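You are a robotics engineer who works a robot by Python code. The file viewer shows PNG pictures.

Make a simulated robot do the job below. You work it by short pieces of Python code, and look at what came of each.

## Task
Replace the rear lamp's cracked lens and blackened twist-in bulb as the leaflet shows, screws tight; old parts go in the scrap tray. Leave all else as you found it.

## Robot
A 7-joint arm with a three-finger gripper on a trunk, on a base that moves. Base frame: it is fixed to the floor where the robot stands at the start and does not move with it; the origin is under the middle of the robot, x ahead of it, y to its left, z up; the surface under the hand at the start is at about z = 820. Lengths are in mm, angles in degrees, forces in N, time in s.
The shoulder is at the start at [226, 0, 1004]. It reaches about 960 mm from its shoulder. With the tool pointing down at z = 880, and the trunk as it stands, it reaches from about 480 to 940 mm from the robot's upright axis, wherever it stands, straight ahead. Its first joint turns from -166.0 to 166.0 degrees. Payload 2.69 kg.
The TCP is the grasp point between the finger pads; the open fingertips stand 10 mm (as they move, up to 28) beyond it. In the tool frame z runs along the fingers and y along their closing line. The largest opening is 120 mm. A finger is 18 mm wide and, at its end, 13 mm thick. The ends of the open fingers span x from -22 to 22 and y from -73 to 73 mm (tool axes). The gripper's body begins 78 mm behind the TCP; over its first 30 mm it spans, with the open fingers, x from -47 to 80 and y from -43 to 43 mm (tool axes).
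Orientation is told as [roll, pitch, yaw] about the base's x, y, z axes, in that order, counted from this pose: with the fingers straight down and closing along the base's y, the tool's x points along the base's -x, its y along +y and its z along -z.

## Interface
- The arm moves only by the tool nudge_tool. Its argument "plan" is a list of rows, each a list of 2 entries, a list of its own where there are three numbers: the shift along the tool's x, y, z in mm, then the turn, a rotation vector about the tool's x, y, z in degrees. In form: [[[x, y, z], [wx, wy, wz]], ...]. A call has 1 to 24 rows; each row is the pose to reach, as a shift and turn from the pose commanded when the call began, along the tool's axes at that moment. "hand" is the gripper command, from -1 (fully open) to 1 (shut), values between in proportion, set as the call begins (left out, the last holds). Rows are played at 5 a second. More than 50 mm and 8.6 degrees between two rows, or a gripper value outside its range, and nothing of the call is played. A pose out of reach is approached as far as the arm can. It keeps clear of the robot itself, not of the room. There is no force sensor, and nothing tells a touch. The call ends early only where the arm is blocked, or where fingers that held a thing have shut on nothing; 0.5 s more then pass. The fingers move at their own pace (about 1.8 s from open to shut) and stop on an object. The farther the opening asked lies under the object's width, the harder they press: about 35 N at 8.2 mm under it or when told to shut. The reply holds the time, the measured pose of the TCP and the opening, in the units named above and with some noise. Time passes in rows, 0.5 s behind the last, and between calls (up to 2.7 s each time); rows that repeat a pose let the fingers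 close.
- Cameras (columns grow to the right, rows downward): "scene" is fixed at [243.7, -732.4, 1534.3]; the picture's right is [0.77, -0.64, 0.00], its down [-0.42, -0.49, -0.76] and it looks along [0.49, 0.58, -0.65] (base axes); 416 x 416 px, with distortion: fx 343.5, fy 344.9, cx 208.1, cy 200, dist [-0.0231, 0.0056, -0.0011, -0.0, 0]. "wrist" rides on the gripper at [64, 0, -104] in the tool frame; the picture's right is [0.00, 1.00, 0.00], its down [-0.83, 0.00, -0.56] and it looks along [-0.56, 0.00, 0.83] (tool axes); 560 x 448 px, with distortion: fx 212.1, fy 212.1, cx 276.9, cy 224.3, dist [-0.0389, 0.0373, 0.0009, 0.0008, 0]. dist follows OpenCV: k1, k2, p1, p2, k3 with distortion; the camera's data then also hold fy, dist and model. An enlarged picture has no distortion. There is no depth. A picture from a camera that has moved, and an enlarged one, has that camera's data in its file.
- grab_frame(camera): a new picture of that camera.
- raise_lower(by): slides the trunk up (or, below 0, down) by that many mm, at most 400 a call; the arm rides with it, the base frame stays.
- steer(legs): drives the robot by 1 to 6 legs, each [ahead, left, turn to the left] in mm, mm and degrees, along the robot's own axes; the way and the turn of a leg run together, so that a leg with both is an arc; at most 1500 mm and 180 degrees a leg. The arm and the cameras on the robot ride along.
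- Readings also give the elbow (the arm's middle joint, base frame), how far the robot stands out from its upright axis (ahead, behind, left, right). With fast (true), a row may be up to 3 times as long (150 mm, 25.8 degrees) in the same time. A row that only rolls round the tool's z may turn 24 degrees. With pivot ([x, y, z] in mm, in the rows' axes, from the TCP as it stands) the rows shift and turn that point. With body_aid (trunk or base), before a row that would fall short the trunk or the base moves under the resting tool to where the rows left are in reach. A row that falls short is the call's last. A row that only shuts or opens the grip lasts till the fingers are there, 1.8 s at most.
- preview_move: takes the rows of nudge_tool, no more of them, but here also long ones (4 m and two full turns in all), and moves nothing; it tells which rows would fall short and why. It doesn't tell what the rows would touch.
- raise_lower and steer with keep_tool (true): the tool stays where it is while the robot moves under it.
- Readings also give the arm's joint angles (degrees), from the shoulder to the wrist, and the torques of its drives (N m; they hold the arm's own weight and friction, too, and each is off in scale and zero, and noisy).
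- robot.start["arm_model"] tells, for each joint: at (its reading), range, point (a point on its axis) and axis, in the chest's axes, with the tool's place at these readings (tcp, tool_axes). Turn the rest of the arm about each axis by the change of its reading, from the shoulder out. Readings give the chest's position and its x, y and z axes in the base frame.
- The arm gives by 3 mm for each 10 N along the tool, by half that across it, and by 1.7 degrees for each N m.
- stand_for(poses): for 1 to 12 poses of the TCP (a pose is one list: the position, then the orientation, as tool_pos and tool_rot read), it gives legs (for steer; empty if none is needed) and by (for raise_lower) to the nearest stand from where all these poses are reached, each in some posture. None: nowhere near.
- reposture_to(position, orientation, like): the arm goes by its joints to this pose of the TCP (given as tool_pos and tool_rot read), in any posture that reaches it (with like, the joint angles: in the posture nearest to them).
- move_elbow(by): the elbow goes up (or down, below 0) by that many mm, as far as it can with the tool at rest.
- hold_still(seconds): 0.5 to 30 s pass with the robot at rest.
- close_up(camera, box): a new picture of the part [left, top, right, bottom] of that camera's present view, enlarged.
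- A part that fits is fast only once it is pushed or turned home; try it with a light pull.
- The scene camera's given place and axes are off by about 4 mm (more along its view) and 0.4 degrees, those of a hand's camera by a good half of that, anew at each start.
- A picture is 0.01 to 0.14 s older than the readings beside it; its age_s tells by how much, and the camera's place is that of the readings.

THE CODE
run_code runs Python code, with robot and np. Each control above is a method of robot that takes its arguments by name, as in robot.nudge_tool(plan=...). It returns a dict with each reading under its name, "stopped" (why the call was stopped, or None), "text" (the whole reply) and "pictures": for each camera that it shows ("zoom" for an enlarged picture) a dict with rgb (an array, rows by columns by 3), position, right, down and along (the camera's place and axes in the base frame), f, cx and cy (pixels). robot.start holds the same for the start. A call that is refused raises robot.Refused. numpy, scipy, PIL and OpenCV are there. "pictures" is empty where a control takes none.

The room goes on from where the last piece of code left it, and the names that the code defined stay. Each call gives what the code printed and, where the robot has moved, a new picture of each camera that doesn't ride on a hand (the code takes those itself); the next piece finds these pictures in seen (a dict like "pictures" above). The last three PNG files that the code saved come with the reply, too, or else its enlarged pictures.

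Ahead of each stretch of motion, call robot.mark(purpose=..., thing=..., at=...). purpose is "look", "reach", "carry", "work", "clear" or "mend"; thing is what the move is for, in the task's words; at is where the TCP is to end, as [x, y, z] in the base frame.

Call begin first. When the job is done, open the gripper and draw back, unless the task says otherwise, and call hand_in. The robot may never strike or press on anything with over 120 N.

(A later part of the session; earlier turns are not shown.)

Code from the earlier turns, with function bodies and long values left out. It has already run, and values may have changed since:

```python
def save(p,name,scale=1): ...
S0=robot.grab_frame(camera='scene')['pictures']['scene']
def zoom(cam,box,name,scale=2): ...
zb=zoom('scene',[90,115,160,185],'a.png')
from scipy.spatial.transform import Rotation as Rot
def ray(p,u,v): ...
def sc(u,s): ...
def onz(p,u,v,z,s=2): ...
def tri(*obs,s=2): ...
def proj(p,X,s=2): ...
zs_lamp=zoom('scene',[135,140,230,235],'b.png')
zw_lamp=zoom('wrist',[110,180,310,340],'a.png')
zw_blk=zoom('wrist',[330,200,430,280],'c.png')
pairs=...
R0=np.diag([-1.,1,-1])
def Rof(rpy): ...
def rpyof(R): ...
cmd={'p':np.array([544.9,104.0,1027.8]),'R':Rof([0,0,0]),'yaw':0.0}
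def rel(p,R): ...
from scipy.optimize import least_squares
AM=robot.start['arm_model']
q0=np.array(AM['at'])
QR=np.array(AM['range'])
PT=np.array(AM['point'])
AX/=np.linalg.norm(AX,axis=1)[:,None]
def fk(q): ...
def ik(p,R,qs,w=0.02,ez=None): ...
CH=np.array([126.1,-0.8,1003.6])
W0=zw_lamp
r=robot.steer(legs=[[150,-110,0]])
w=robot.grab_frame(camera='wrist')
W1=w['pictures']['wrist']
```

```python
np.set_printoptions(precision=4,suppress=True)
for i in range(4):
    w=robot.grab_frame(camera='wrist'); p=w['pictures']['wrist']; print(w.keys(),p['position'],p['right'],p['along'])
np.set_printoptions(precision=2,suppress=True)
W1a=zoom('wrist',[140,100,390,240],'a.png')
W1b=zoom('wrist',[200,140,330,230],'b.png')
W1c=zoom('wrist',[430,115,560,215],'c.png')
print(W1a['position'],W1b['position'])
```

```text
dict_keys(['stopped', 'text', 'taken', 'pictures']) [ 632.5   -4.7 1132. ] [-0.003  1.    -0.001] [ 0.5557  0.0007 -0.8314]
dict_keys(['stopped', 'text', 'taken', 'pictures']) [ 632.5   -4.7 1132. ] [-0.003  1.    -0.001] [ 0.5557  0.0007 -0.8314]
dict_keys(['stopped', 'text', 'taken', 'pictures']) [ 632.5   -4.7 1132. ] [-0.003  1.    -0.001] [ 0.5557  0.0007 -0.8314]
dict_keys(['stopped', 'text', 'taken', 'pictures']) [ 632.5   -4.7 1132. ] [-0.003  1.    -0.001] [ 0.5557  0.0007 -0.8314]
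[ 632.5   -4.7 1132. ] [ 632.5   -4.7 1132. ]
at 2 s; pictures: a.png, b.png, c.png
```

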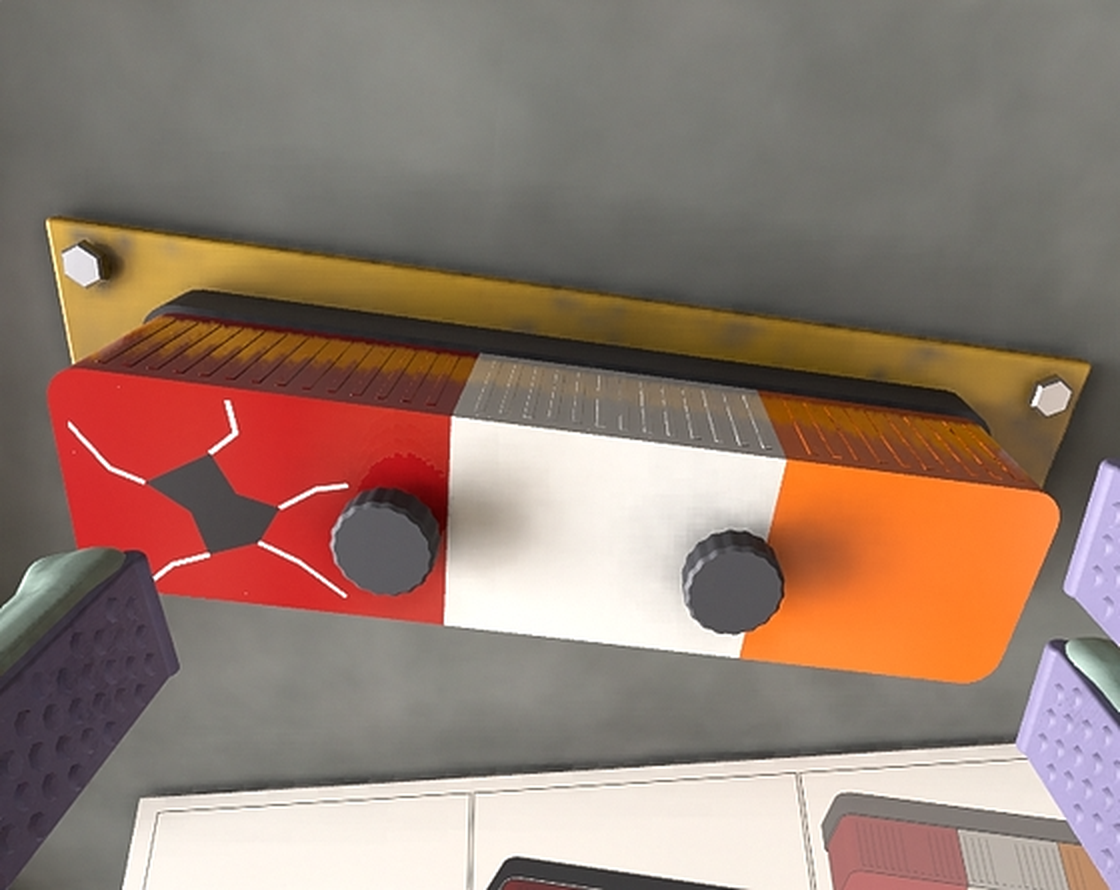

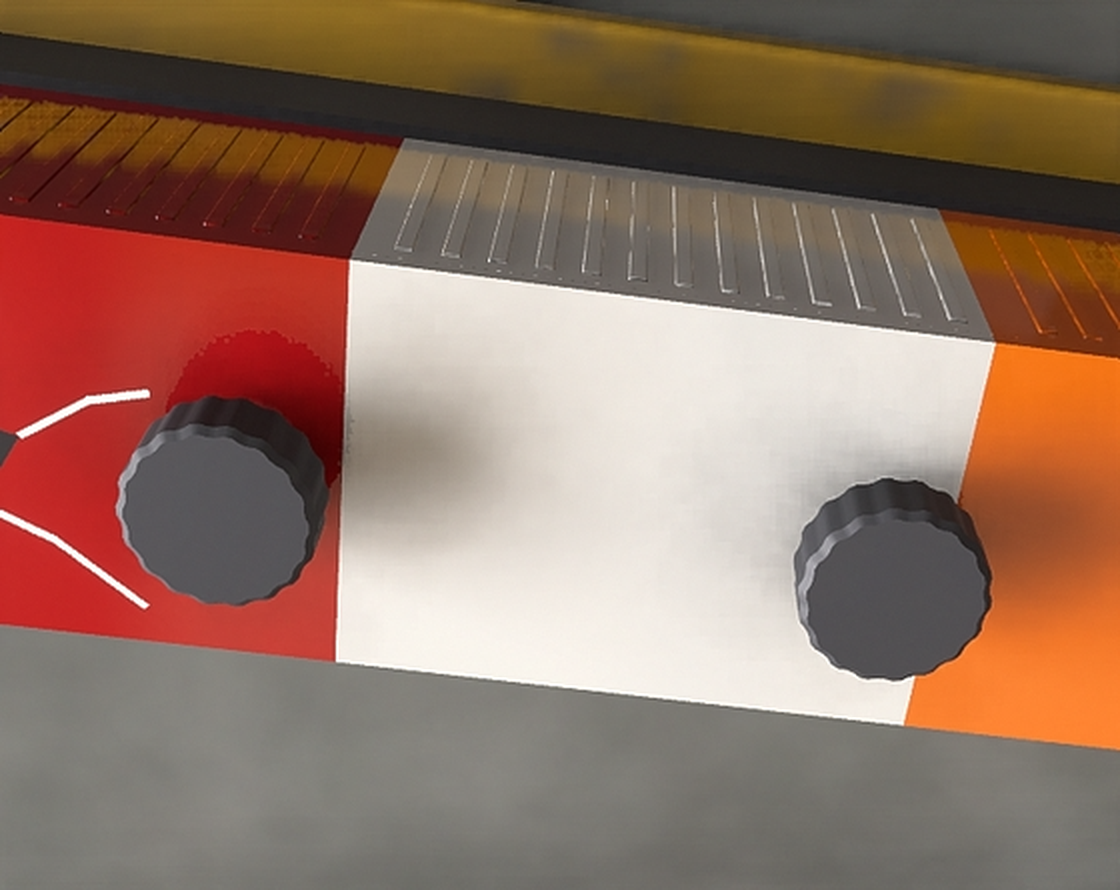

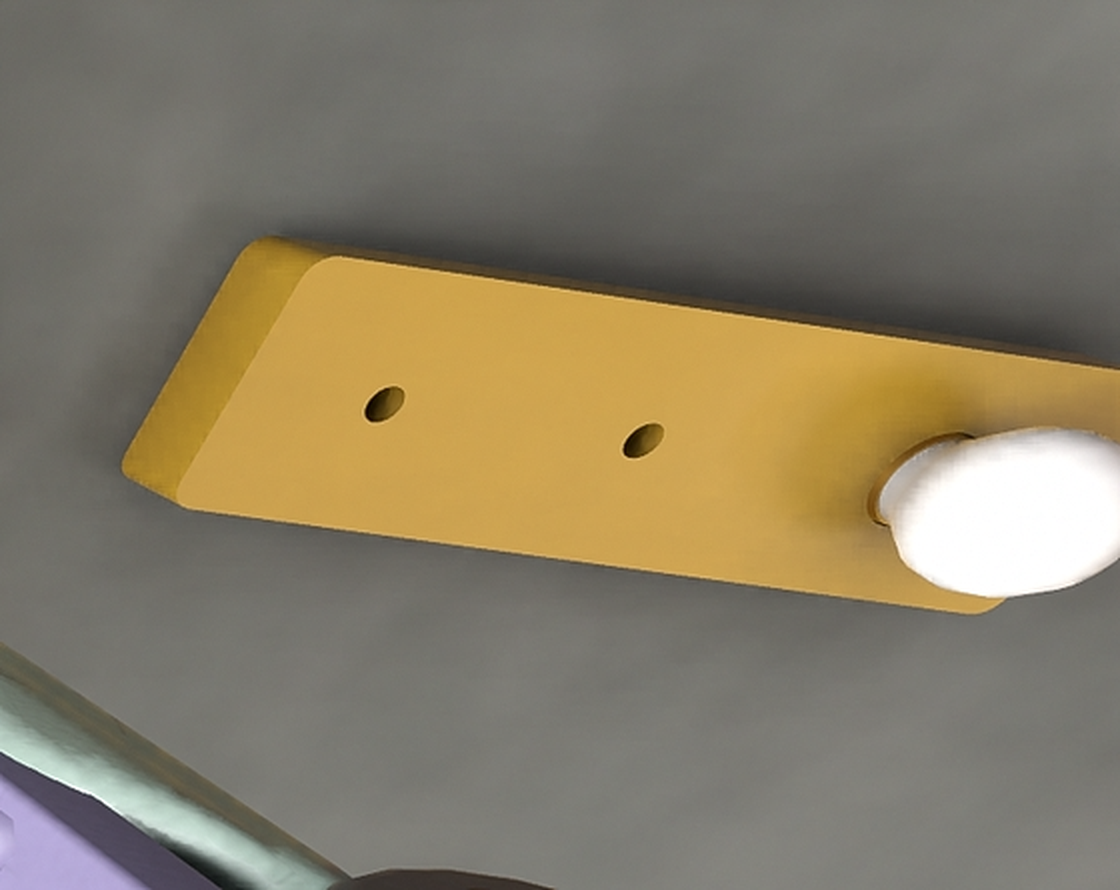

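```python
MP=np.array([64.,0,-104.])
def camR(p): 
    U,_,Vt=np.linalg.svd(np.array([p['right'],p['down'],p['along']]).T); return U@Vt
MR=Rot.from_matrix([R0.T@camR(W0),R0.T@camR(W1)]).mean().as_matrix()
VIEWS={}; OBS=[]
def addview(name,pic,readpos,readR,sp=0.6,sr=0.08):
    Rt=Rot.from_matrix([camR(pic)@MR.T,readR]).mean().as_matrix()
    pt=np.mean([pic['position']-Rt@MP]+[np.array(x,float) for x in readpos],axis=0)
    VIEWS[name]=(pt,Rt,sp,sr)
def nrm(p,u,v,s=2):
    o,d=ray(p,sc(u,s),sc(v,s)); c=np.linalg.solve(np.array([p['right'],p['down'],p['along']]).T,d); return c[:2]/c[2]
def ob(view,pic,pts,s=2,sig=1.5):
    for k,(u,v) in pts.items(): OBS.append((view,k,nrm(pic,u,v,s),max(sig/s/pic['f'],0.0004)))
addview('w0',W0,[[544.9,104,1027.5],[544.9,103.8,1028.2]],R0)
addview('w1',W1,[[694.4,-4.1,1029.6],[694.4,-3.7,1027.6]],R0)
ob('s',zs_lamp,{k:a for k,(a,b) in pairs.items()}); ob('w0',W0,{k:b for k,(a,b) in pairs.items()})
ob('s',zs_lamp,{'ow_far_top':(368,205),'bolt_nr':(511,736),'bolt_fr':(680,660),'crk1':(427,387),'crk2':(422,447),'crk3':(509,497)})
ob('w0',W0,{'crk1':(288,518)})
ob('s',zb,{'hole1':(467,503),'hole2':(410,438)}); ob('w0',zw_blk,{'hole1':(413,478)})
ob('w1',W1c,{'hole1':(384,404),'hole2':(643,440)})
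ob('w1',W1b,{'knobA':(897,595),'knobB':(216,519),'ow_near_top':(996,343),'wr_near_top':(351,260),'wr_far_top':(336,662),'ow_far_top':(904,724),'ow_near_bot':(938,209),'wr_near_bot':(404,138),'crk1':(149,394)},sig=2)
ob('w1',W1a,{'bolt_nl':(1051,397),'bolt_nr':(82,264),'plate_nl':(1090,364),'plate_nr':(47,219),'crk2':(227,401),'crk3':(69,423)})
EST={}; CAL={}
def bundle(verbose=True,extra=None):
    names=sorted({k for v,k,_,_ in OBS if len({vv for vv,kk,_,_ in OBS if kk==k})>1}); vs=list(VIEWS)
    SR=camR(S0); SP=np.array(S0['position'])
    def cams(x):
        c={'s':(SP+x[0:3],SR@Rot.from_rotvec(x[3:6],degrees=True).as_matrix())}
        mp=MP+x[6:9]; mr=MR@Rot.from_rotvec(x[9:12],degrees=True).as_matrix()
        for i,v in enumerate(vs):
            pt,Rt,_,_=VIEWS[v]; d=x[12+6*i:18+6*i]
            Rt=Rot.from_rotvec(d[3:],degrees=True).as_matrix()@Rt
            c[v]=(pt+d[:3]+Rt@mp,Rt@mr)
        return c,mp,mr
    n0=12+6*len(vs); x0=np.zeros(n0+3*len(names)); c,_,_=cams(x0)
    for j,k in enumerate(names):
        A=np.zeros((3,3));b=np.zeros(3)
        for v,kk,n,_ in OBS:
            if kk==k:
                d=c[v][1]@np.r_[n,1]; d/=np.linalg.norm(d); M=np.eye(3)-np.outer(d,d); A+=M; b+=M@c[v][0]
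        x0[n0+3*j:n0+3*j+3]=np.linalg.solve(A,b)
    sg=np.r_[[4,4,4,.4,.4,.4,2,2,2,.25,.25,.25],np.concatenate([[VIEWS[v][2]]*3+[VIEWS[v][3]]*3 for v in vs])]
    oo=[o for o in OBS if o[1] in names]; idx={k:j for j,k in enumerate(names)}
    vi=[o[0] for o in oo]; pi=np.array([idx[o[1]] for o in oo]); NN=np.array([o[2] for o in oo]); SS=np.array([o[3] for o in oo])
    def f(x):
        c,_,_=cams(x); X=x[n0:].reshape(-1,3)
        O=np.array([c[v][0] for v in vi]); RR=np.array([c[v][1] for v in vi])
        d=np.einsum('nji,nj->ni',RR,X[pi]-O)
        r=[((d[:,:2]/d[:,2:]-NN)/SS[:,None]).ravel(),x[:n0]/sg]
        if extra: r.append(np.array(extra({k:X[j] for k,j in idx.items()})))
        return np.concatenate(r)
    s=least_squares(f,x0,loss='soft_l1',f_scale=2.5); x=s.x
    cov=np.sqrt(np.diag(np.linalg.inv(s.jac.T@s.jac)))
    c,mp,mr=cams(x); CAL.update(c=c,mp=mp,mr=mr)
    for k,j in idx.items(): EST[k]=x[n0+3*j:n0+3*j+3]
    print('scene',x[:6],'mount',x[6:12],'+-',cov[6:12])
    res=s.fun[:2*len(oo)].reshape(-1,2)
    print('rms',res.std().round(2),'bad',[(o[0],o[1],r.round(1)) for o,r in zip(oo,res) if np.abs(r).max()>3])
    if verbose:
        for i,v in enumerate(vs): print(v,x[12+6*i:18+6*i])
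        for k,j in idx.items():
            if verbose is True or k in verbose: print(k,EST[k],cov[n0+3*j:n0+3*j+3])
def lev(X):
    r=[(X[k][2]-X['ow_near_top'][2])/0.15 for k in ('wr_near_top','wr_far_top','ow_far_top')]
    r+=[(X['hole1'][2]-X['hole2'][2])/0.1,(X['bolt_nl'][2]-X['bolt_nr'][2])/0.2,(X['plate_nl'][2]-X['plate_nr'][2])/0.2]
    return r
bundle(extra=lev)
```

```text
scene [ 2.26 -2.03  0.7  -0.07  0.41  0.08] mount [ 0.55  0.5   0.18 -0.07  0.07 -0.01] +- [1.93 1.91 1.9  0.19 0.14 0.16]
rms 0.43 bad []
w0 [ 0.17  0.05  0.13 -0.   -0.   -0.02]
w1 [-0.22 -0.   -0.14  0.01 -0.    0.02]
bolt_nl [718.63 135.49 833.01] [2.47 2.31 2.43]
bolt_nr [ 681.31 -160.04  833.01] [2.34 2.1  2.42]
crk1 [719.37 -69.99 908.6 ] [2.24 2.03 2.3 ]
crk2 [698.05 -95.23 908.69] [2.22 2.03 2.3 ]
crk3 [ 703.6  -134.42  908.78] [2.23 2.05 2.29]
hole1 [719.78 268.21 834.21] [2.63 2.6  2.53]
hole2 [725.3  312.85 834.21] [2.7  2.79 2.53]
knobA [739.42  26.72 925.24] [2.28 2.09 2.3 ]
knobB [729.02 -59.03 925.35] [2.23 2.04 2.28]
ow_far_top [769.74  32.07 907.92] [2.37 2.14 2.28]
ow_near_bot [711.32  38.93 852.45] [2.34 2.11 2.44]
ow_near_top [712.27  39.35 907.91] [2.24 2.08 2.28]
plate_nl [710.04 147.89 826.86] [2.48 2.34 2.43]
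plate_nr [ 670.17 -169.77  826.86] [2.33 2.1  2.42]
wr_far_top [759.51 -49.81 907.92] [2.32 2.07 2.28]
wr_near_bot [701.4  -42.37 851.45] [2.3  2.05 2.41]
wr_near_top [702.   -42.36 907.9 ] [2.2  2.03 2.28]
at 2 s; pictures: none, as the robot has not moved
```

```python
cmd={'p':np.array([694.7,-3.9,1028.2]),'R':Rof([0,0,0]),'yaw':0.0}
LOG=[]
def H(op): return float(np.clip(1-op/60.,-1,1))
def rows_to(wps,step=40,turn=8.4):
    rows=[]; p=cmd['p'].copy(); y=cmd['yaw']
    for wp in wps:
        P=np.array(wp[0],float); Y=wp[1]; st=wp[2] if len(wp)>2 else step
        d=np.linalg.norm(P-p); tl=23.5 if d<1e-6 else turn
        n=max(1,int(np.ceil(d/st-1e-9)),int(np.ceil(abs(Y-y)/tl-1e-9)))
        for i in range(1,n+1): rows.append((p+(P-p)*i/n,y+(Y-y)*i/n))
        p,y=P,Y
    return rows
def play(rows,op=None,show=True):
    global last
    for i in range(0,len(rows),24):
        ch=rows[i:i+24]; kw={'plan':[rel(p,Rof([0,0,y])) for p,y in ch]}
        if op is not None and i==0: kw['hand']=H(op)
        r=robot.nudge_tool(**kw); last=r
        cmd.update(p=np.array(ch[-1][0],float),yaw=ch[-1][1],R=Rof([0,0,ch[-1][1]]))
        LOG.append((cmd['p'].copy(),cmd['yaw'],r['tool_pos'],r['tool_rot'],r['opening'],r['joint angles'],r['joint torques']))
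        if show: print('t',r['t'],'cmd',cmd['p'],round(cmd['yaw'],1),'| err',np.array(r['tool_pos'])-cmd['p'],'rot',r['tool_rot'],'open',r['opening'],'\n   q',r['joint angles'],'tau',r['joint torques'])
        if r['stopped']: print('STOPPED',r['text']); raise RuntimeError('stopped')
    return r
def go(wps,op=None,step=40,show=True): return play(rows_to(wps,step),op,show)
def prev(rows):
    k=max(1,int(np.ceil(len(rows)/24))); rr=rows[k-1::k]
    print('preview:',robot.preview_move(plan=[rel(p,Rof([0,0,y])) for p,y in rr])['text'])
def wview(name,fn='a.png',free=True):
    p=robot.grab_frame(camera='wrist')['pictures']['wrist']
    if fn: save(p,fn,2)
    addview(name,p,[last['tool_pos']]+([cmd['p']] if free else []),Rof(last['tool_rot']))
    return p
robot.mark(purpose='reach',thing='lens screw',at=[739.4,26.7,968])
rows=rows_to([([730,20,1000],-14),([739.4,26.7,968],-22)],step=20); prev(rows)
r=play(rows,op=42); print(r['text'])
W2=wview('w2')
W2a=zoom('wrist',[170,130,390,306],'b.png')
zs2=zoom('scene',[135,115,205,185],'c.png')
```

```text
preview: every row is in reach
t 3.3 cmd [739.4  26.7 968. ] -22.0 | err [ 1.3 -0.6 -1.1] rot [0.1, -0.2, -22.0] open 41.7 
   q [-82.4, 105.2, 67.0, 116.9, 65.7, 102.4, 161.6] tau [0.64, 14.67, -8.36, -3.3, 0.16, -0.05, 0.02]
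t: 3.3
tool_pos: [740.7, 26.1, 966.9]
tool_rot: [0.1, -0.2, -22.0]
opening: 41.7
joint angles: [-82.4, 105.2, 67.0, 116.9, 65.7, 102.4, 161.6]
joint torques: [0.64, 14.67, -8.36, -3.3, 0.16, -0.05, 0.02]
elbow: [456.4, 226.3, 1114.1]
joints allow a turn about the tool's z of: [10.0, -50.0]
trunk travel left (down, up): [-581.0, 32.0]
robot x, y, heading: [150.4, -107.7, 0.2]
stands out: [641.0, 306.0, 410.0, 306.0]
chest position: [276.8, -108.5, 1004.0]
chest axes: [[1.0, -0.0001, 0.0], [0.0001, 1.0, 0.0], [0.0, 0.0, 1.0]]
at 3 s; pictures: scene, a.png, b.png, c.png
```

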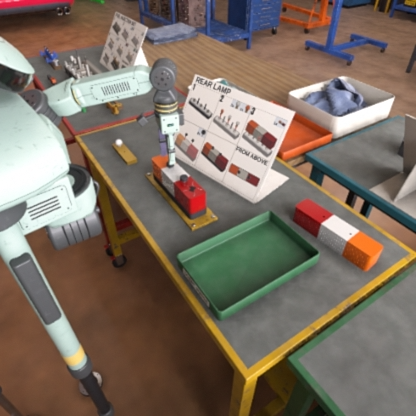

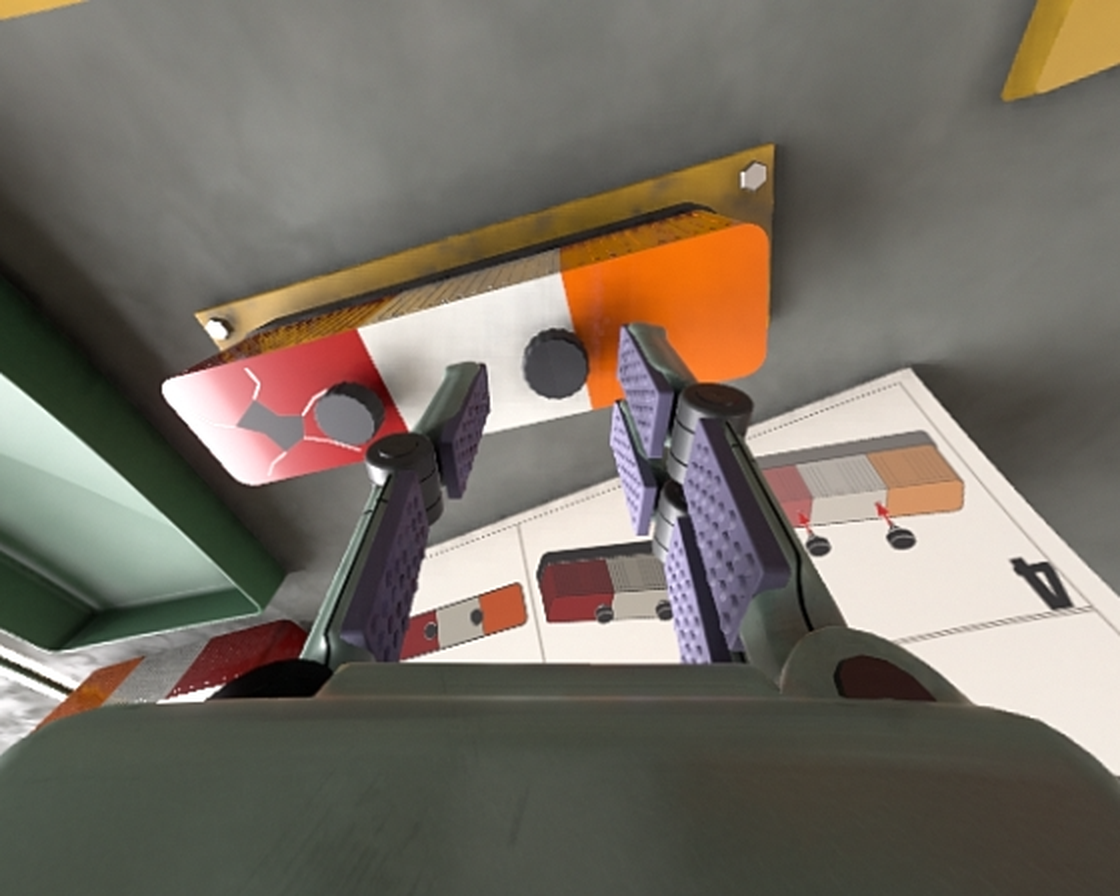

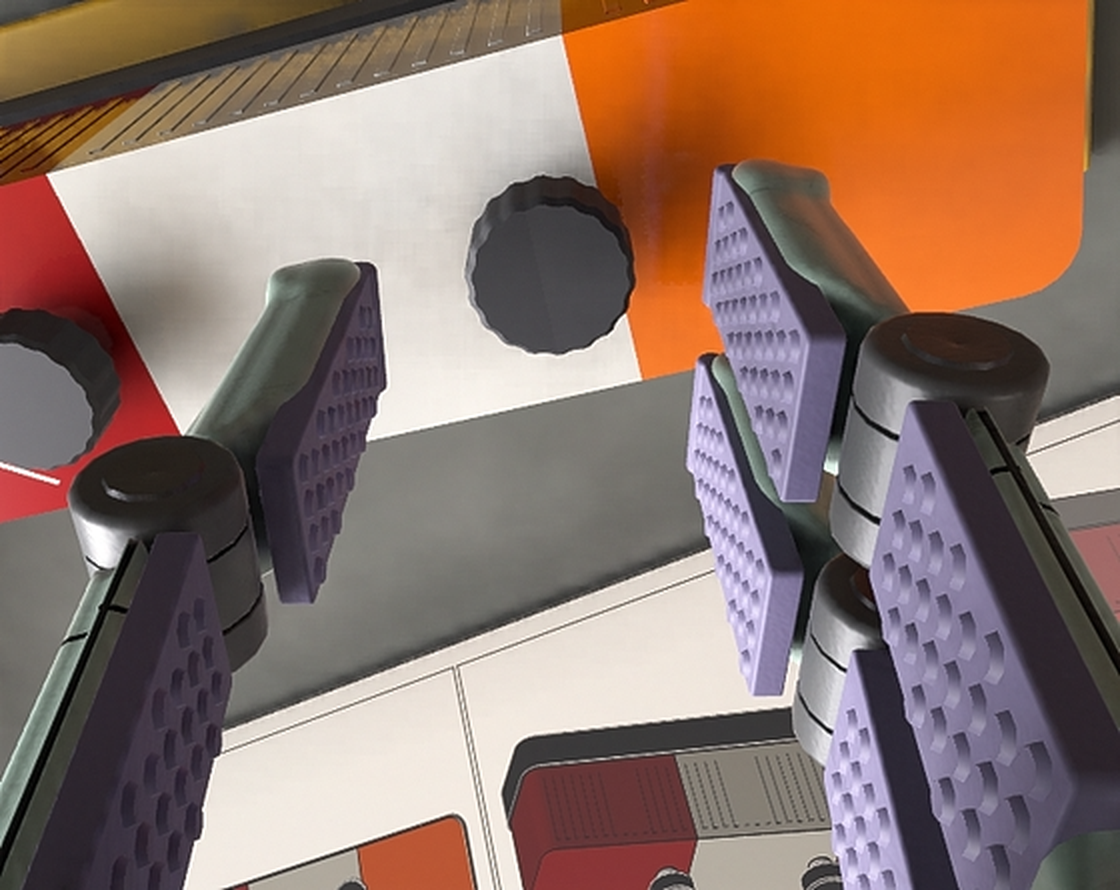

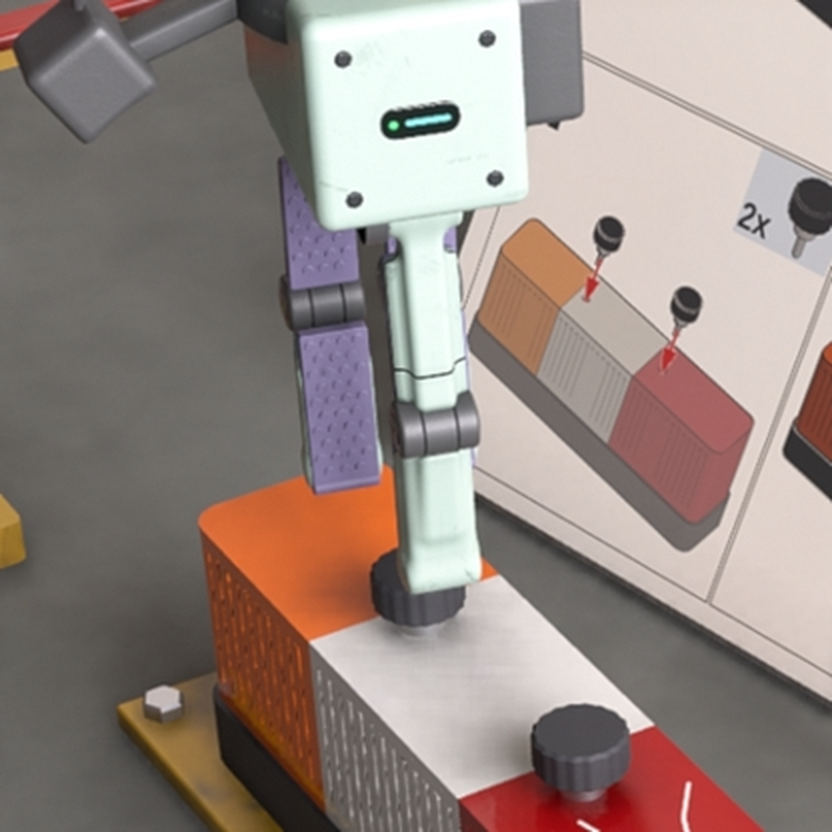

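```python
ob('w2',W2a,{'knobA':(552,279),'ow_near_top':(562,35),'wr_near_top':(47,174),'ow_far_top':(640,380)})
ob('w2',W2,{'bolt_nl':(755,176),'bolt_nr':(216,328),'plate_nl':(775,144),'plate_nr':(194,313),'knobB':(346,417),'crk2':(246,368)},sig=1.5)
bundle(extra=lev,verbose=['knobA','knobB','ow_near_top','hole1','hole2'])
def tray_(p,u,v,s=2):
    d=CAL['mr']@np.r_[nrm(p,u,v,s),1]; return CAL['mp'],d/np.linalg.norm(d)
def tool_on(p,u,v,ax,val,s=2):
    o,d=tray_(p,u,v,s); return o+d*(val-o[ax])/d[ax]
for (u,v,y,x) in [(376,268,-20.85,9),(386,388,-20.85,-9),(714,170,20.85,22),(703,302,20.85,4),(696,360,20.85,-4),(686,467,20.85,-22),(297,458,-20.85,9),(313,600,-20.85,-9),(808,335,20.85,22),(784,500,20.85,4),(774,572,20.85,-4),(753,694,20.85,-22)]:
    print(tool_on(W2a,u,v,1,y),tool_on(W2a,u,v,0,x))
def cray(view,p,u,v,s=2):
    o,R=CAL['c'][view]; d=R@np.r_[nrm(p,u,v,s),1]; return o,d/np.linalg.norm(d)
def conz(view,p,u,v,z,s=2):
    o,d=cray(view,p,u,v,s); return o+d*(z-o[2])/d[2]
def cproj(view,p,X,s=2):
    o,R=CAL['c'][view]; q=dict(p); q.update(position=o,right=R[:,0],down=R[:,1],along=R[:,2]); return proj(q,X,s)
print('knob dia',np.linalg.norm(conz('w2',W2a,466,270,924)-conz('w2',W2a,636,270,924)))
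for z in (925,921,917,915,913,911,908): print(z,cproj('s',zs2,np.r_[EST['knobB'][:2]-12*np.array([.585,.81]),z]),cproj('s',zs2,np.r_[EST['knobB'][:2],z]))
pt,Rt,_,_=VIEWS['w2']
for tz in (22,25,28): print(tz,cproj('s',zs2,pt+Rt@np.array([22,20.85,tz])),cproj('s',zs2,pt+Rt@np.array([4,20.85,tz])))
```

```text
scene [ 2.46 -1.21  0.73  0.    0.5  -0.01] mount [-1.2   1.16  0.19 -0.22  0.16 -0.08] +- [1.58 1.62 1.9  0.16 0.13 0.16]
rms 0.52 bad []
w0 [-0.02  0.18  0.05  0.04  0.   -0.03]
w1 [-0.15  0.3  -0.22  0.04 -0.02 -0.05]
w2 [ 0.12 -0.47  0.15 -0.07  0.03  0.1 ]
hole1 [722.47 270.1  834.13] [2.13 2.35 2.41]
hole2 [728.   314.87 834.13] [2.21 2.57 2.41]
knobA [741.99  28.09 925.42] [1.69 1.68 2.19]
knobB [731.19 -57.66 925.7 ] [1.63 1.58 2.17]
ow_near_top [714.49  40.6  908.35] [1.67 1.69 2.16]
[  7.09 -20.85  28.5 ] [  9.   -20.09  23.96]
[-10.78 -20.85  28.02] [ -9.   -20.32  24.82]
[24.11 20.85 17.1 ] [22.   21.92 23.69]
[ 8.24 20.85 15.85] [ 4.   22.38 25.14]
[-0.28 20.85 16.92] [-4.   22.01 24.05]
[-16.47  20.85  16.69] [-22.    22.22  25.11]
[ 10.65 -20.85 -23.37] [  9.   -21.55 -20.82]
[ -4.56 -20.85 -25.15] [ -9.   -22.3  -19.97]
[ 27.82  20.85 -32.78] [ 22.    24.12 -20.97]
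[ 13.38  20.85 -33.48] [  4.    24.59 -20.12]
[  6.3   20.85 -33.96] [ -4.    24.44 -21.23]
[ -8.47  20.85 -33.58] [-22.    24.59 -20.25]
knob dia 25.1227290607498
925 [581.44 762.77] [580.18 734.35]
921 [582.07 775.59] [580.81 747.13]
917 [582.7  788.35] [581.44 759.84]
915 [583.02 794.7 ] [581.75 766.18]
913 [583.33 801.04] [582.07 772.5 ]
911 [583.65 807.36] [582.38 778.8 ]
908 [584.11 816.82] [582.85 788.22]
22 [311.68 484.72] [378.26 473.07]
25 [312.65 494.3 ] [379.11 482.63]
28 [313.62 503.84] [379.95 492.15]
at 3 s; pictures: none, as the robot has not moved
```

```python
import inspect
PADOBS=[(nrm(W2a,u,v),x) for (u,v,x) in [(376,268,9),(386,388,-9),(714,170,22),(703,302,4),(696,360,-4),(686,467,-22)]]
def padcon(mp,mr):
    P=[]
    for n,x in PADOBS:
        d=mr@np.r_[n,1]; P.append(mp+d*(x-mp[0])/d[0])
    P=np.array(P)
    return [(P[:2,1].mean()+P[2:,1].mean())/2/0.25,(P[2:4,2].mean()-P[4:,2].mean())/0.8]
def bundle(verbose=True,extra=None,pv=False):
    names=sorted({k for v,k,_,_ in OBS if len({vv for vv,kk,_,_ in OBS if kk==k})>1}); vs=[v for v in VIEWS if any(o[0]==v for o in OBS)]
    SR=camR(S0); SP=np.array(S0['position'])
    def cams(x):
        c={'s':(SP+x[0:3],SR@Rot.from_rotvec(x[3:6],degrees=True).as_matrix())}
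        mp=MP+x[6:9]; mr=MR@Rot.from_rotvec(x[9:12],degrees=True).as_matrix()
        D=x[12:12+6*len(vs)].reshape(-1,6); RD=Rot.from_rotvec(D[:,3:],degrees=True).as_matrix()
        for i,v in enumerate(vs):
            pt,Rt,_,_=VIEWS[v]; Rt=RD[i]@Rt
            c[v]=(pt+D[i,:3]+Rt@mp,Rt@mr)
        return c,mp,mr
    n0=12+6*len(vs); x0=np.zeros(n0+3*len(names)); c,_,_=cams(x0)
    for j,k in enumerate(names):
        A=np.zeros((3,3));b=np.zeros(3)
        for v,kk,n,_ in OBS:
            if kk==k:
                d=c[v][1]@np.r_[n,1]; d/=np.linalg.norm(d); M=np.eye(3)-np.outer(d,d); A+=M; b+=M@c[v][0]
        x0[n0+3*j:n0+3*j+3]=np.linalg.solve(A,b)
    sg=np.r_[[4,4,4,.4,.4,.4,1.6,1.6,1.8,.2,.2,.2],np.concatenate([[VIEWS[v][2]]*3+[VIEWS[v][3]]*3 for v in vs])]
    oo=[o for o in OBS if o[1] in names]; idx={k:j for j,k in enumerate(names)}
    vi=[o[0] for o in oo]; pi=np.array([idx[o[1]] for o in oo]); NN=np.array([o[2] for o in oo]); SS=np.array([o[3] for o in oo])
    def f(x):
        c,mp,mr=cams(x); X=x[n0:].reshape(-1,3)
        O=np.array([c[v][0] for v in vi]); RR=np.array([c[v][1] for v in vi])
        d=np.einsum('nji,nj->ni',RR,X[pi]-O)
        r=[((d[:,:2]/d[:,2:]-NN)/SS[:,None]).ravel(),x[:n0]/sg,padcon(mp,mr)]
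        if extra: r.append(np.array(extra({k:X[j] for k,j in idx.items()})))
        return np.concatenate(r)
    s=least_squares(f,x0,loss='soft_l1',f_scale=2.5); x=s.x
    cov=np.sqrt(np.diag(np.linalg.inv(s.jac.T@s.jac)))
    c,mp,mr=cams(x); CAL.update(c=c,mp=mp,mr=mr)
    for k,j in idx.items(): EST[k]=x[n0+3*j:n0+3*j+3]
    print('scene',x[:6],'mount',x[6:12],'+-',cov[6:12])
    res=s.fun[:2*len(oo)].reshape(-1,2)
    print('rms',res.std().round(2),'bad',[(o[0],o[1],r.round(1)) for o,r in zip(oo,res) if np.abs(r).max()>3])
    if pv:
        for i,v in enumerate(vs): print(v,x[12+6*i:18+6*i],'tool',VIEWS[v][0]+x[12+6*i:15+6*i])
    if verbose:
        for k,j in idx.items():
            if verbose is True or k in verbose: print(k,EST[k],cov[n0+3*j:n0+3*j+3])
def camof(view):
    if view in CAL['c']: return CAL['c'][view]
    pt,Rt,_,_=VIEWS[view]; return pt+Rt@CAL['mp'],Rt@CAL['mr']
def cray(view,p,u,v,s=2):
    o,R=camof(view); d=R@np.r_[nrm(p,u,v,s),1]; return o,d/np.linalg.norm(d)
def cproj(view,p,X,s=2):
    o,R=camof(view); q=dict(p); q.update(position=o,right=R[:,0],down=R[:,1],along=R[:,2]); return proj(q,X,s)
def toolof(view):
    o,R=camof(view); Rt=R@CAL['mr'].T; return o-Rt@CAL['mp'],Rt
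bundle(extra=lev,verbose=['knobA','knobB','ow_near_top','hole1','hole2'],pv=True)
d=EST['knobA'][:2]-toolof('w2')[0][:2]; print(d)
tgt=np.r_[cmd['p'][:2]+d,938.5]
robot.mark(purpose='reach',thing='lens screw',at=list(map(float,tgt)))
go([(tgt,-25)],step=12)
W3=wview('w3')
W3a=zoom('wrist',[170,130,390,306],'b.png')
zs3=zoom('scene',[135,125,205,195],'c.png')
```

```text
scene [ 2.37 -1.28  0.7  -0.02  0.5   0.02] mount [-1.09  0.28  0.16 -0.17  0.13 -0.07] +- [0.75 0.38 1.73 0.15 0.12 0.14]
rms 0.52 bad []
w0 [ 0.02  0.22  0.09  0.04 -0.   -0.03] tool [ 545.02  104.04 1028.06]
w1 [-0.29  0.38 -0.25  0.05 -0.02 -0.05] tool [ 694.81   -3.8  1028.15]
w2 [ 0.21 -0.6   0.15 -0.07  0.03  0.11] tool [740.88  25.67 967.53]
hole1 [721.96 268.9  834.33] [1.35 1.18 2.21]
hole2 [727.5  313.61 834.33] [1.43 1.42 2.21]
knobA [741.47  27.17 925.51] [0.98 0.53 2.  ]
knobB [730.66 -58.5  925.81] [0.96 0.66 1.98]
ow_near_top [714.    39.68 908.48] [0.92 0.52 1.97]
[0.6 1.5]
t 4.3 cmd [740.   28.2 938.5] -25.0 | err [ 1.5 -0.6  2.4] rot [0.1, 0.1, -24.8] open 41.7 
   q [-82.5, 102.5, 69.6, 119.2, 68.8, 101.1, 163.8] tau [0.25, 15.2, -8.5, -2.92, 0.08, -0.01, -0.07]
at 4 s; pictures: scene, a.png, b.png, c.png
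```

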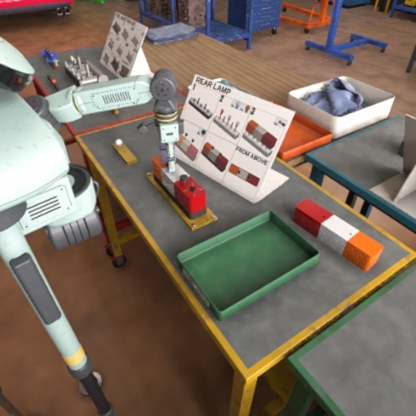

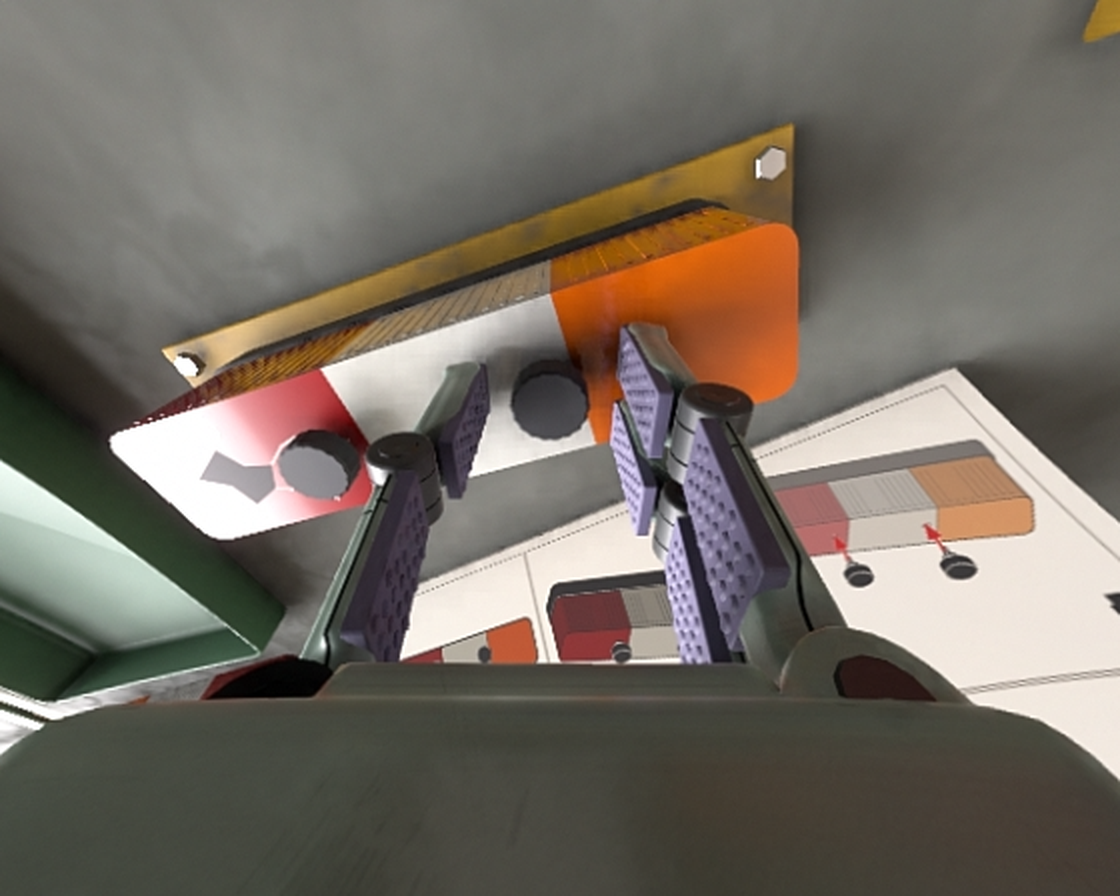

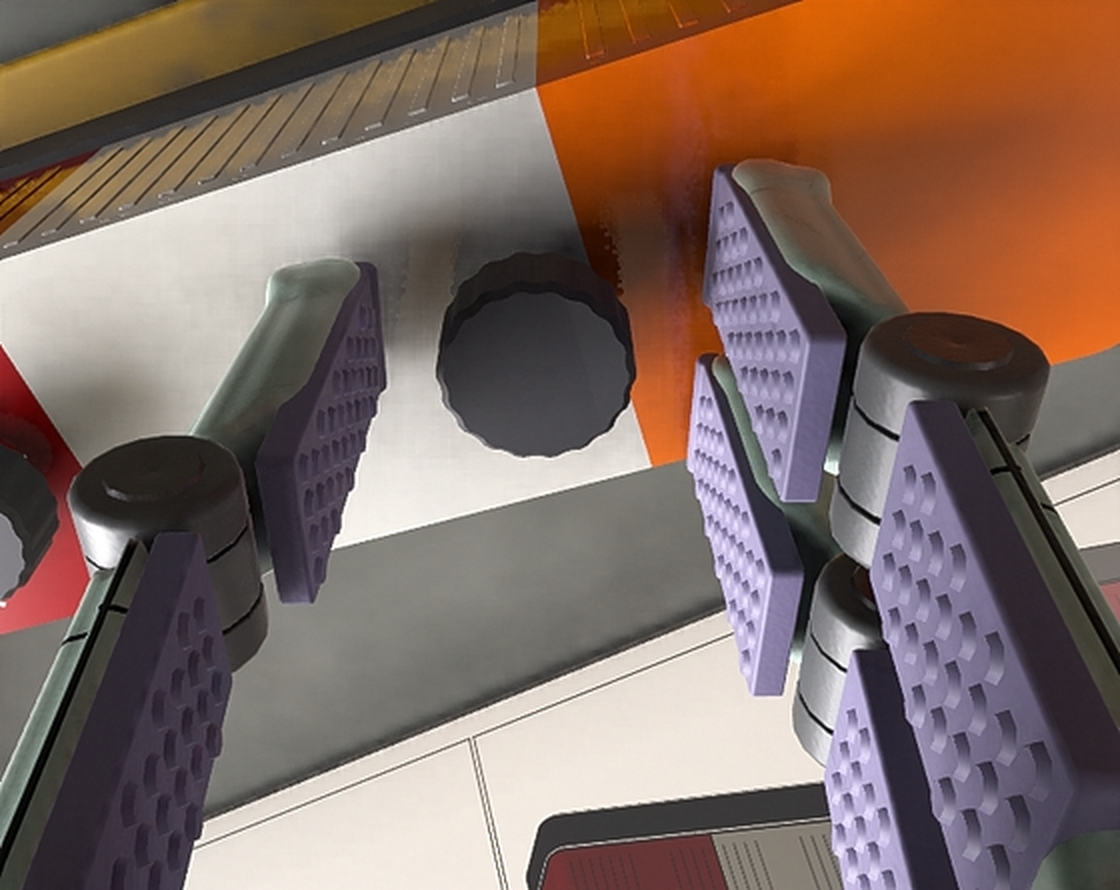

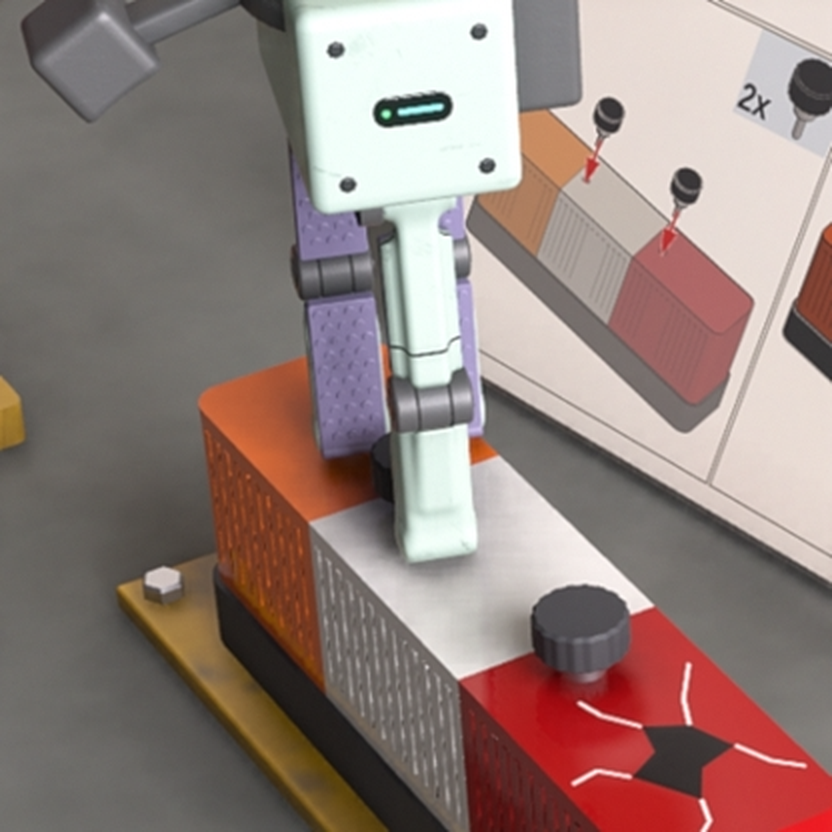

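```python
ob('w3',W3a,{'knobA':(535,373),'ow_near_top':(536,88),'ow_far_top':(651,467)})
ob('w3',W3,{'bolt_nl':(772,163),'bolt_nr':(185,365),'plate_nl':(794,124),'plate_nr':(162,348),'wr_near_top':(321,369)},sig=1.5)
bundle(extra=lev,verbose=['knobA','knobB','ow_near_top'],pv=True)
pt,Rt=toolof('w3'); print(pt,rpyof(Rt),Rt.T@(EST['knobA']-pt), W3['position']-Rt@MP)
```

```text
scene [ 2.9  -0.05  0.38 -0.02  0.49  0.04] mount [-1.    0.27  0.08 -0.21  0.14 -0.06] +- [0.73 0.37 1.72 0.14 0.11 0.14]
rms 0.51 bad []
w0 [-0.    0.16  0.15  0.04 -0.   -0.03] tool [ 545.    103.98 1028.12]
w1 [-0.47  0.45 -0.13  0.06  0.   -0.05] tool [ 694.63   -3.74 1028.27]
w2 [-0.01 -0.61  0.35 -0.06  0.04  0.1 ] tool [740.66  25.66 967.73]
w3 [ 0.41 -0.02 -0.38 -0.03 -0.03  0.02] tool [741.38  27.61 939.15]
knobA [741.1   27.17 926.22] [0.87 0.47 1.93]
knobB [730.34 -58.3  926.4 ] [0.86 0.61 1.93]
ow_near_top [713.77  39.71 909.09] [0.81 0.46 1.91]
[741.38  27.61 939.15] [  0.04   0.03 -24.8 ] [ 0.07 -0.52 12.93] [741.48  27.05 939.27]
at 4 s; pictures: none, as the robot has not moved
```

```python
A=np.array([739.8,27.8,937.0])
robot.mark(purpose='work',thing='lens screw',at=list(map(float,A)))
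play([(A,-25)]*3,op=12)
G0=zoom('wrist',[220,150,340,246],'a.png')
rows=rows_to([(A,300)]); prev(rows)
play(rows)
W4=wview('w4','b.png',free=False)
G1=zoom('wrist',[220,150,340,246],'c.png')
```

```text
t 5.0 cmd [739.8  27.8 937. ] -25 | err [ 0.6 -0.3  1.5] rot [0.0, 0.1, -24.8] open 24.2 
   q [-82.5, 102.4, 69.8, 119.3, 68.9, 101.0, 163.7] tau [-0.06, 14.84, -8.31, -3.57, 0.39, 0.11, 0.0]
preview: would fall short: row 8, 9, 10, 11, 12, 13, 14 (row 8: joint 6, 7 at its end (1 is at the shoulder); short by 2.0 mm and 161.0 degrees; another posture of the arm reaches the last pose; with body_aid the robot looks for a place from which the rows are in reach)
t 8.3 cmd [739.8  27.8 937. ] 300.0 | err [ 0.4 -0.3  1.4] rot [0.1, 0.0, -59.7] open 24.2 
   q [-86.1, 112.9, 75.1, 119.4, 63.0, 90.8, -156.9] tau [-1.02, 14.08, -6.45, -3.19, 0.16, 0.77, -0.07]
at 8 s; pictures: scene, a.png, b.png, c.png
```

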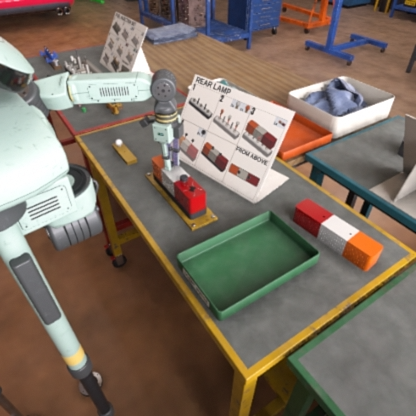

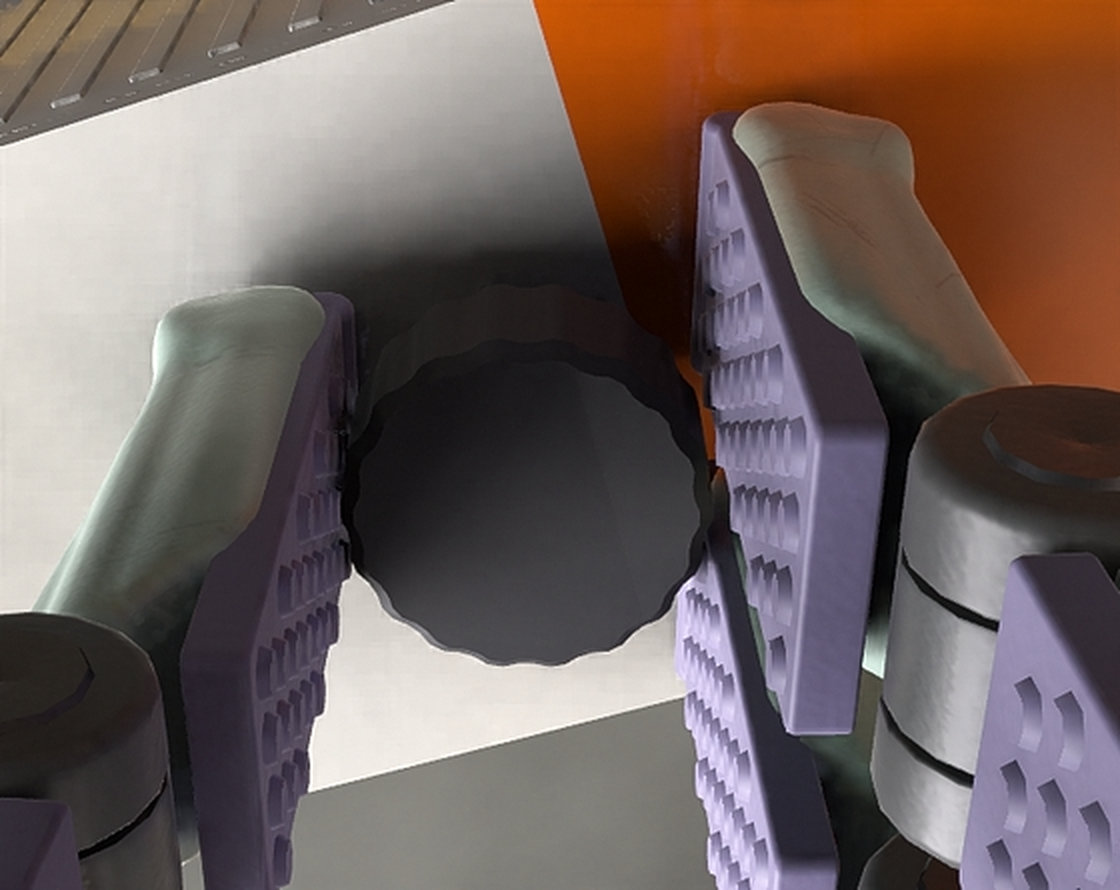

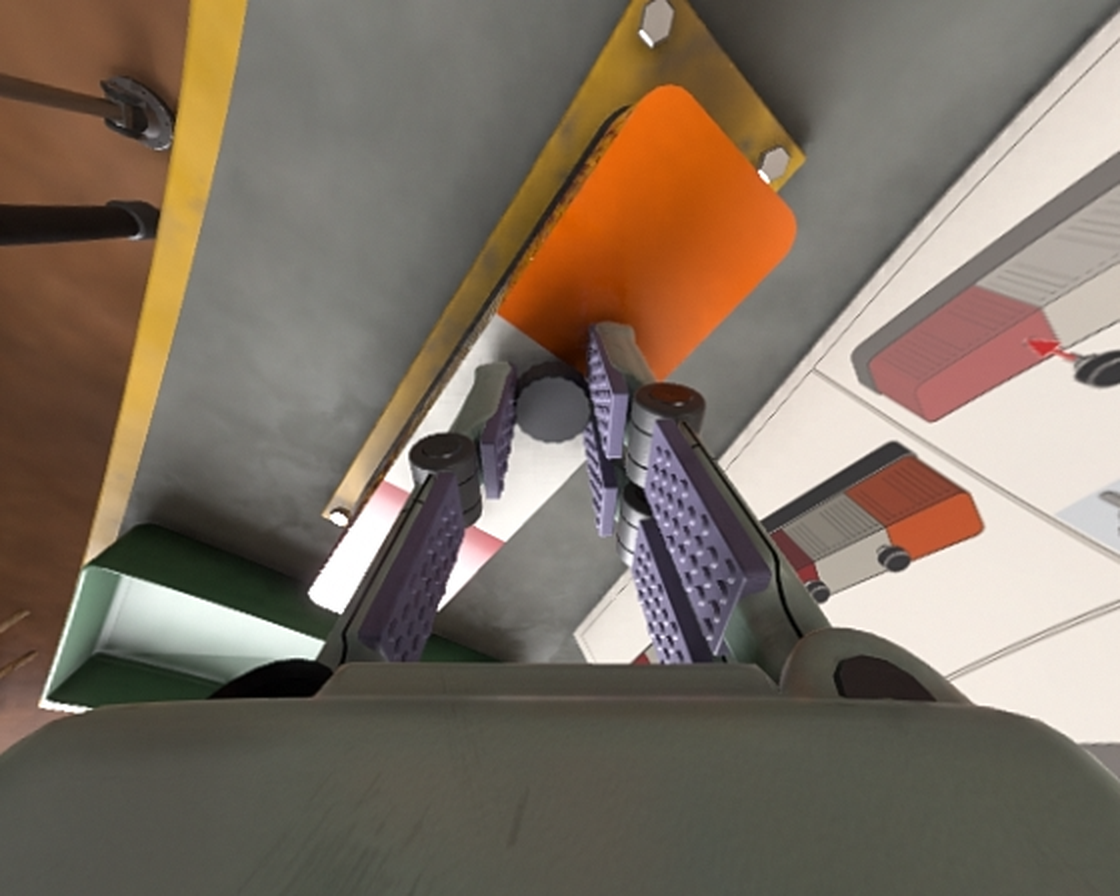

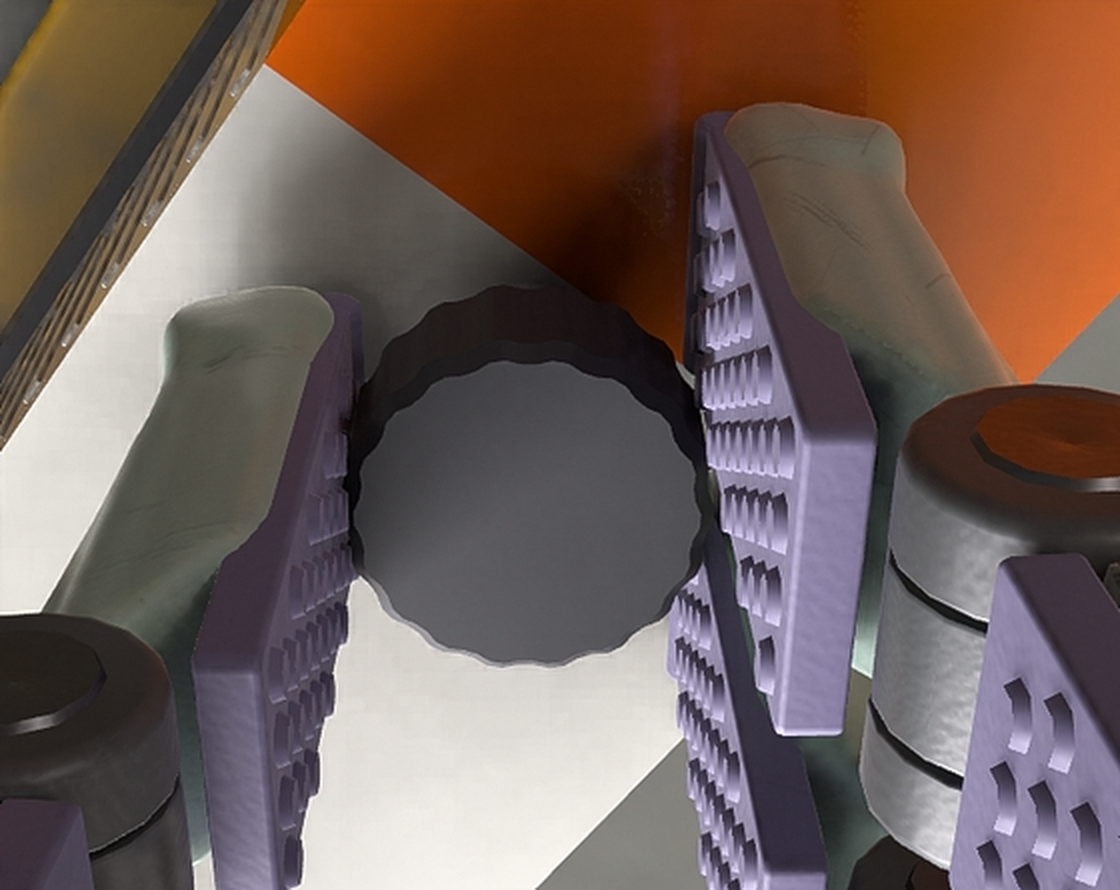

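```python
W4a=zoom('wrist',[150,0,430,300],'a.png')
def jac(q):
    p0,R0_,_=fk(q); J=np.zeros((6,7))
    for i in range(7):
        dq=np.array(q,float); dq[i]+=0.01; p,R,_=fk(dq)
        J[:3,i]=(p-p0)/1000/np.radians(0.01); J[3:,i]=Rot.from_matrix(R@R0_.T).as_rotvec()/np.radians(0.01)
    return J
def dforce(a=-2,b=-1):
    J=jac(LOG[b][5]); dt=np.array(LOG[b][6])-np.array(LOG[a][6])
    return np.linalg.lstsq(J[[0,1,2,5]].T,dt,rcond=None)[0]
go([(A+[0,0,4.5],300)])
print('force',dforce())
W5=wview('w5',None,free=False)
W5a=zoom('wrist',[150,0,430,300],'b.png')
zs5=zoom('scene',[135,125,205,195],'c.png')
```

```text
t 8.8 cmd [739.8  27.8 941.5] 300.0 | err [ 0.4 -0.3 -3.1] rot [0.1, 0.0, -59.7] open 24.2 
   q [-86.1, 113.0, 75.0, 119.4, 62.9, 90.9, -156.9] tau [0.76, 15.84, -11.51, -5.8, 0.1, 0.37, 0.07]
force [ 3.21 -2.34 13.27 -0.18]
at 9 s; pictures: scene, a.png, b.png, c.png
```

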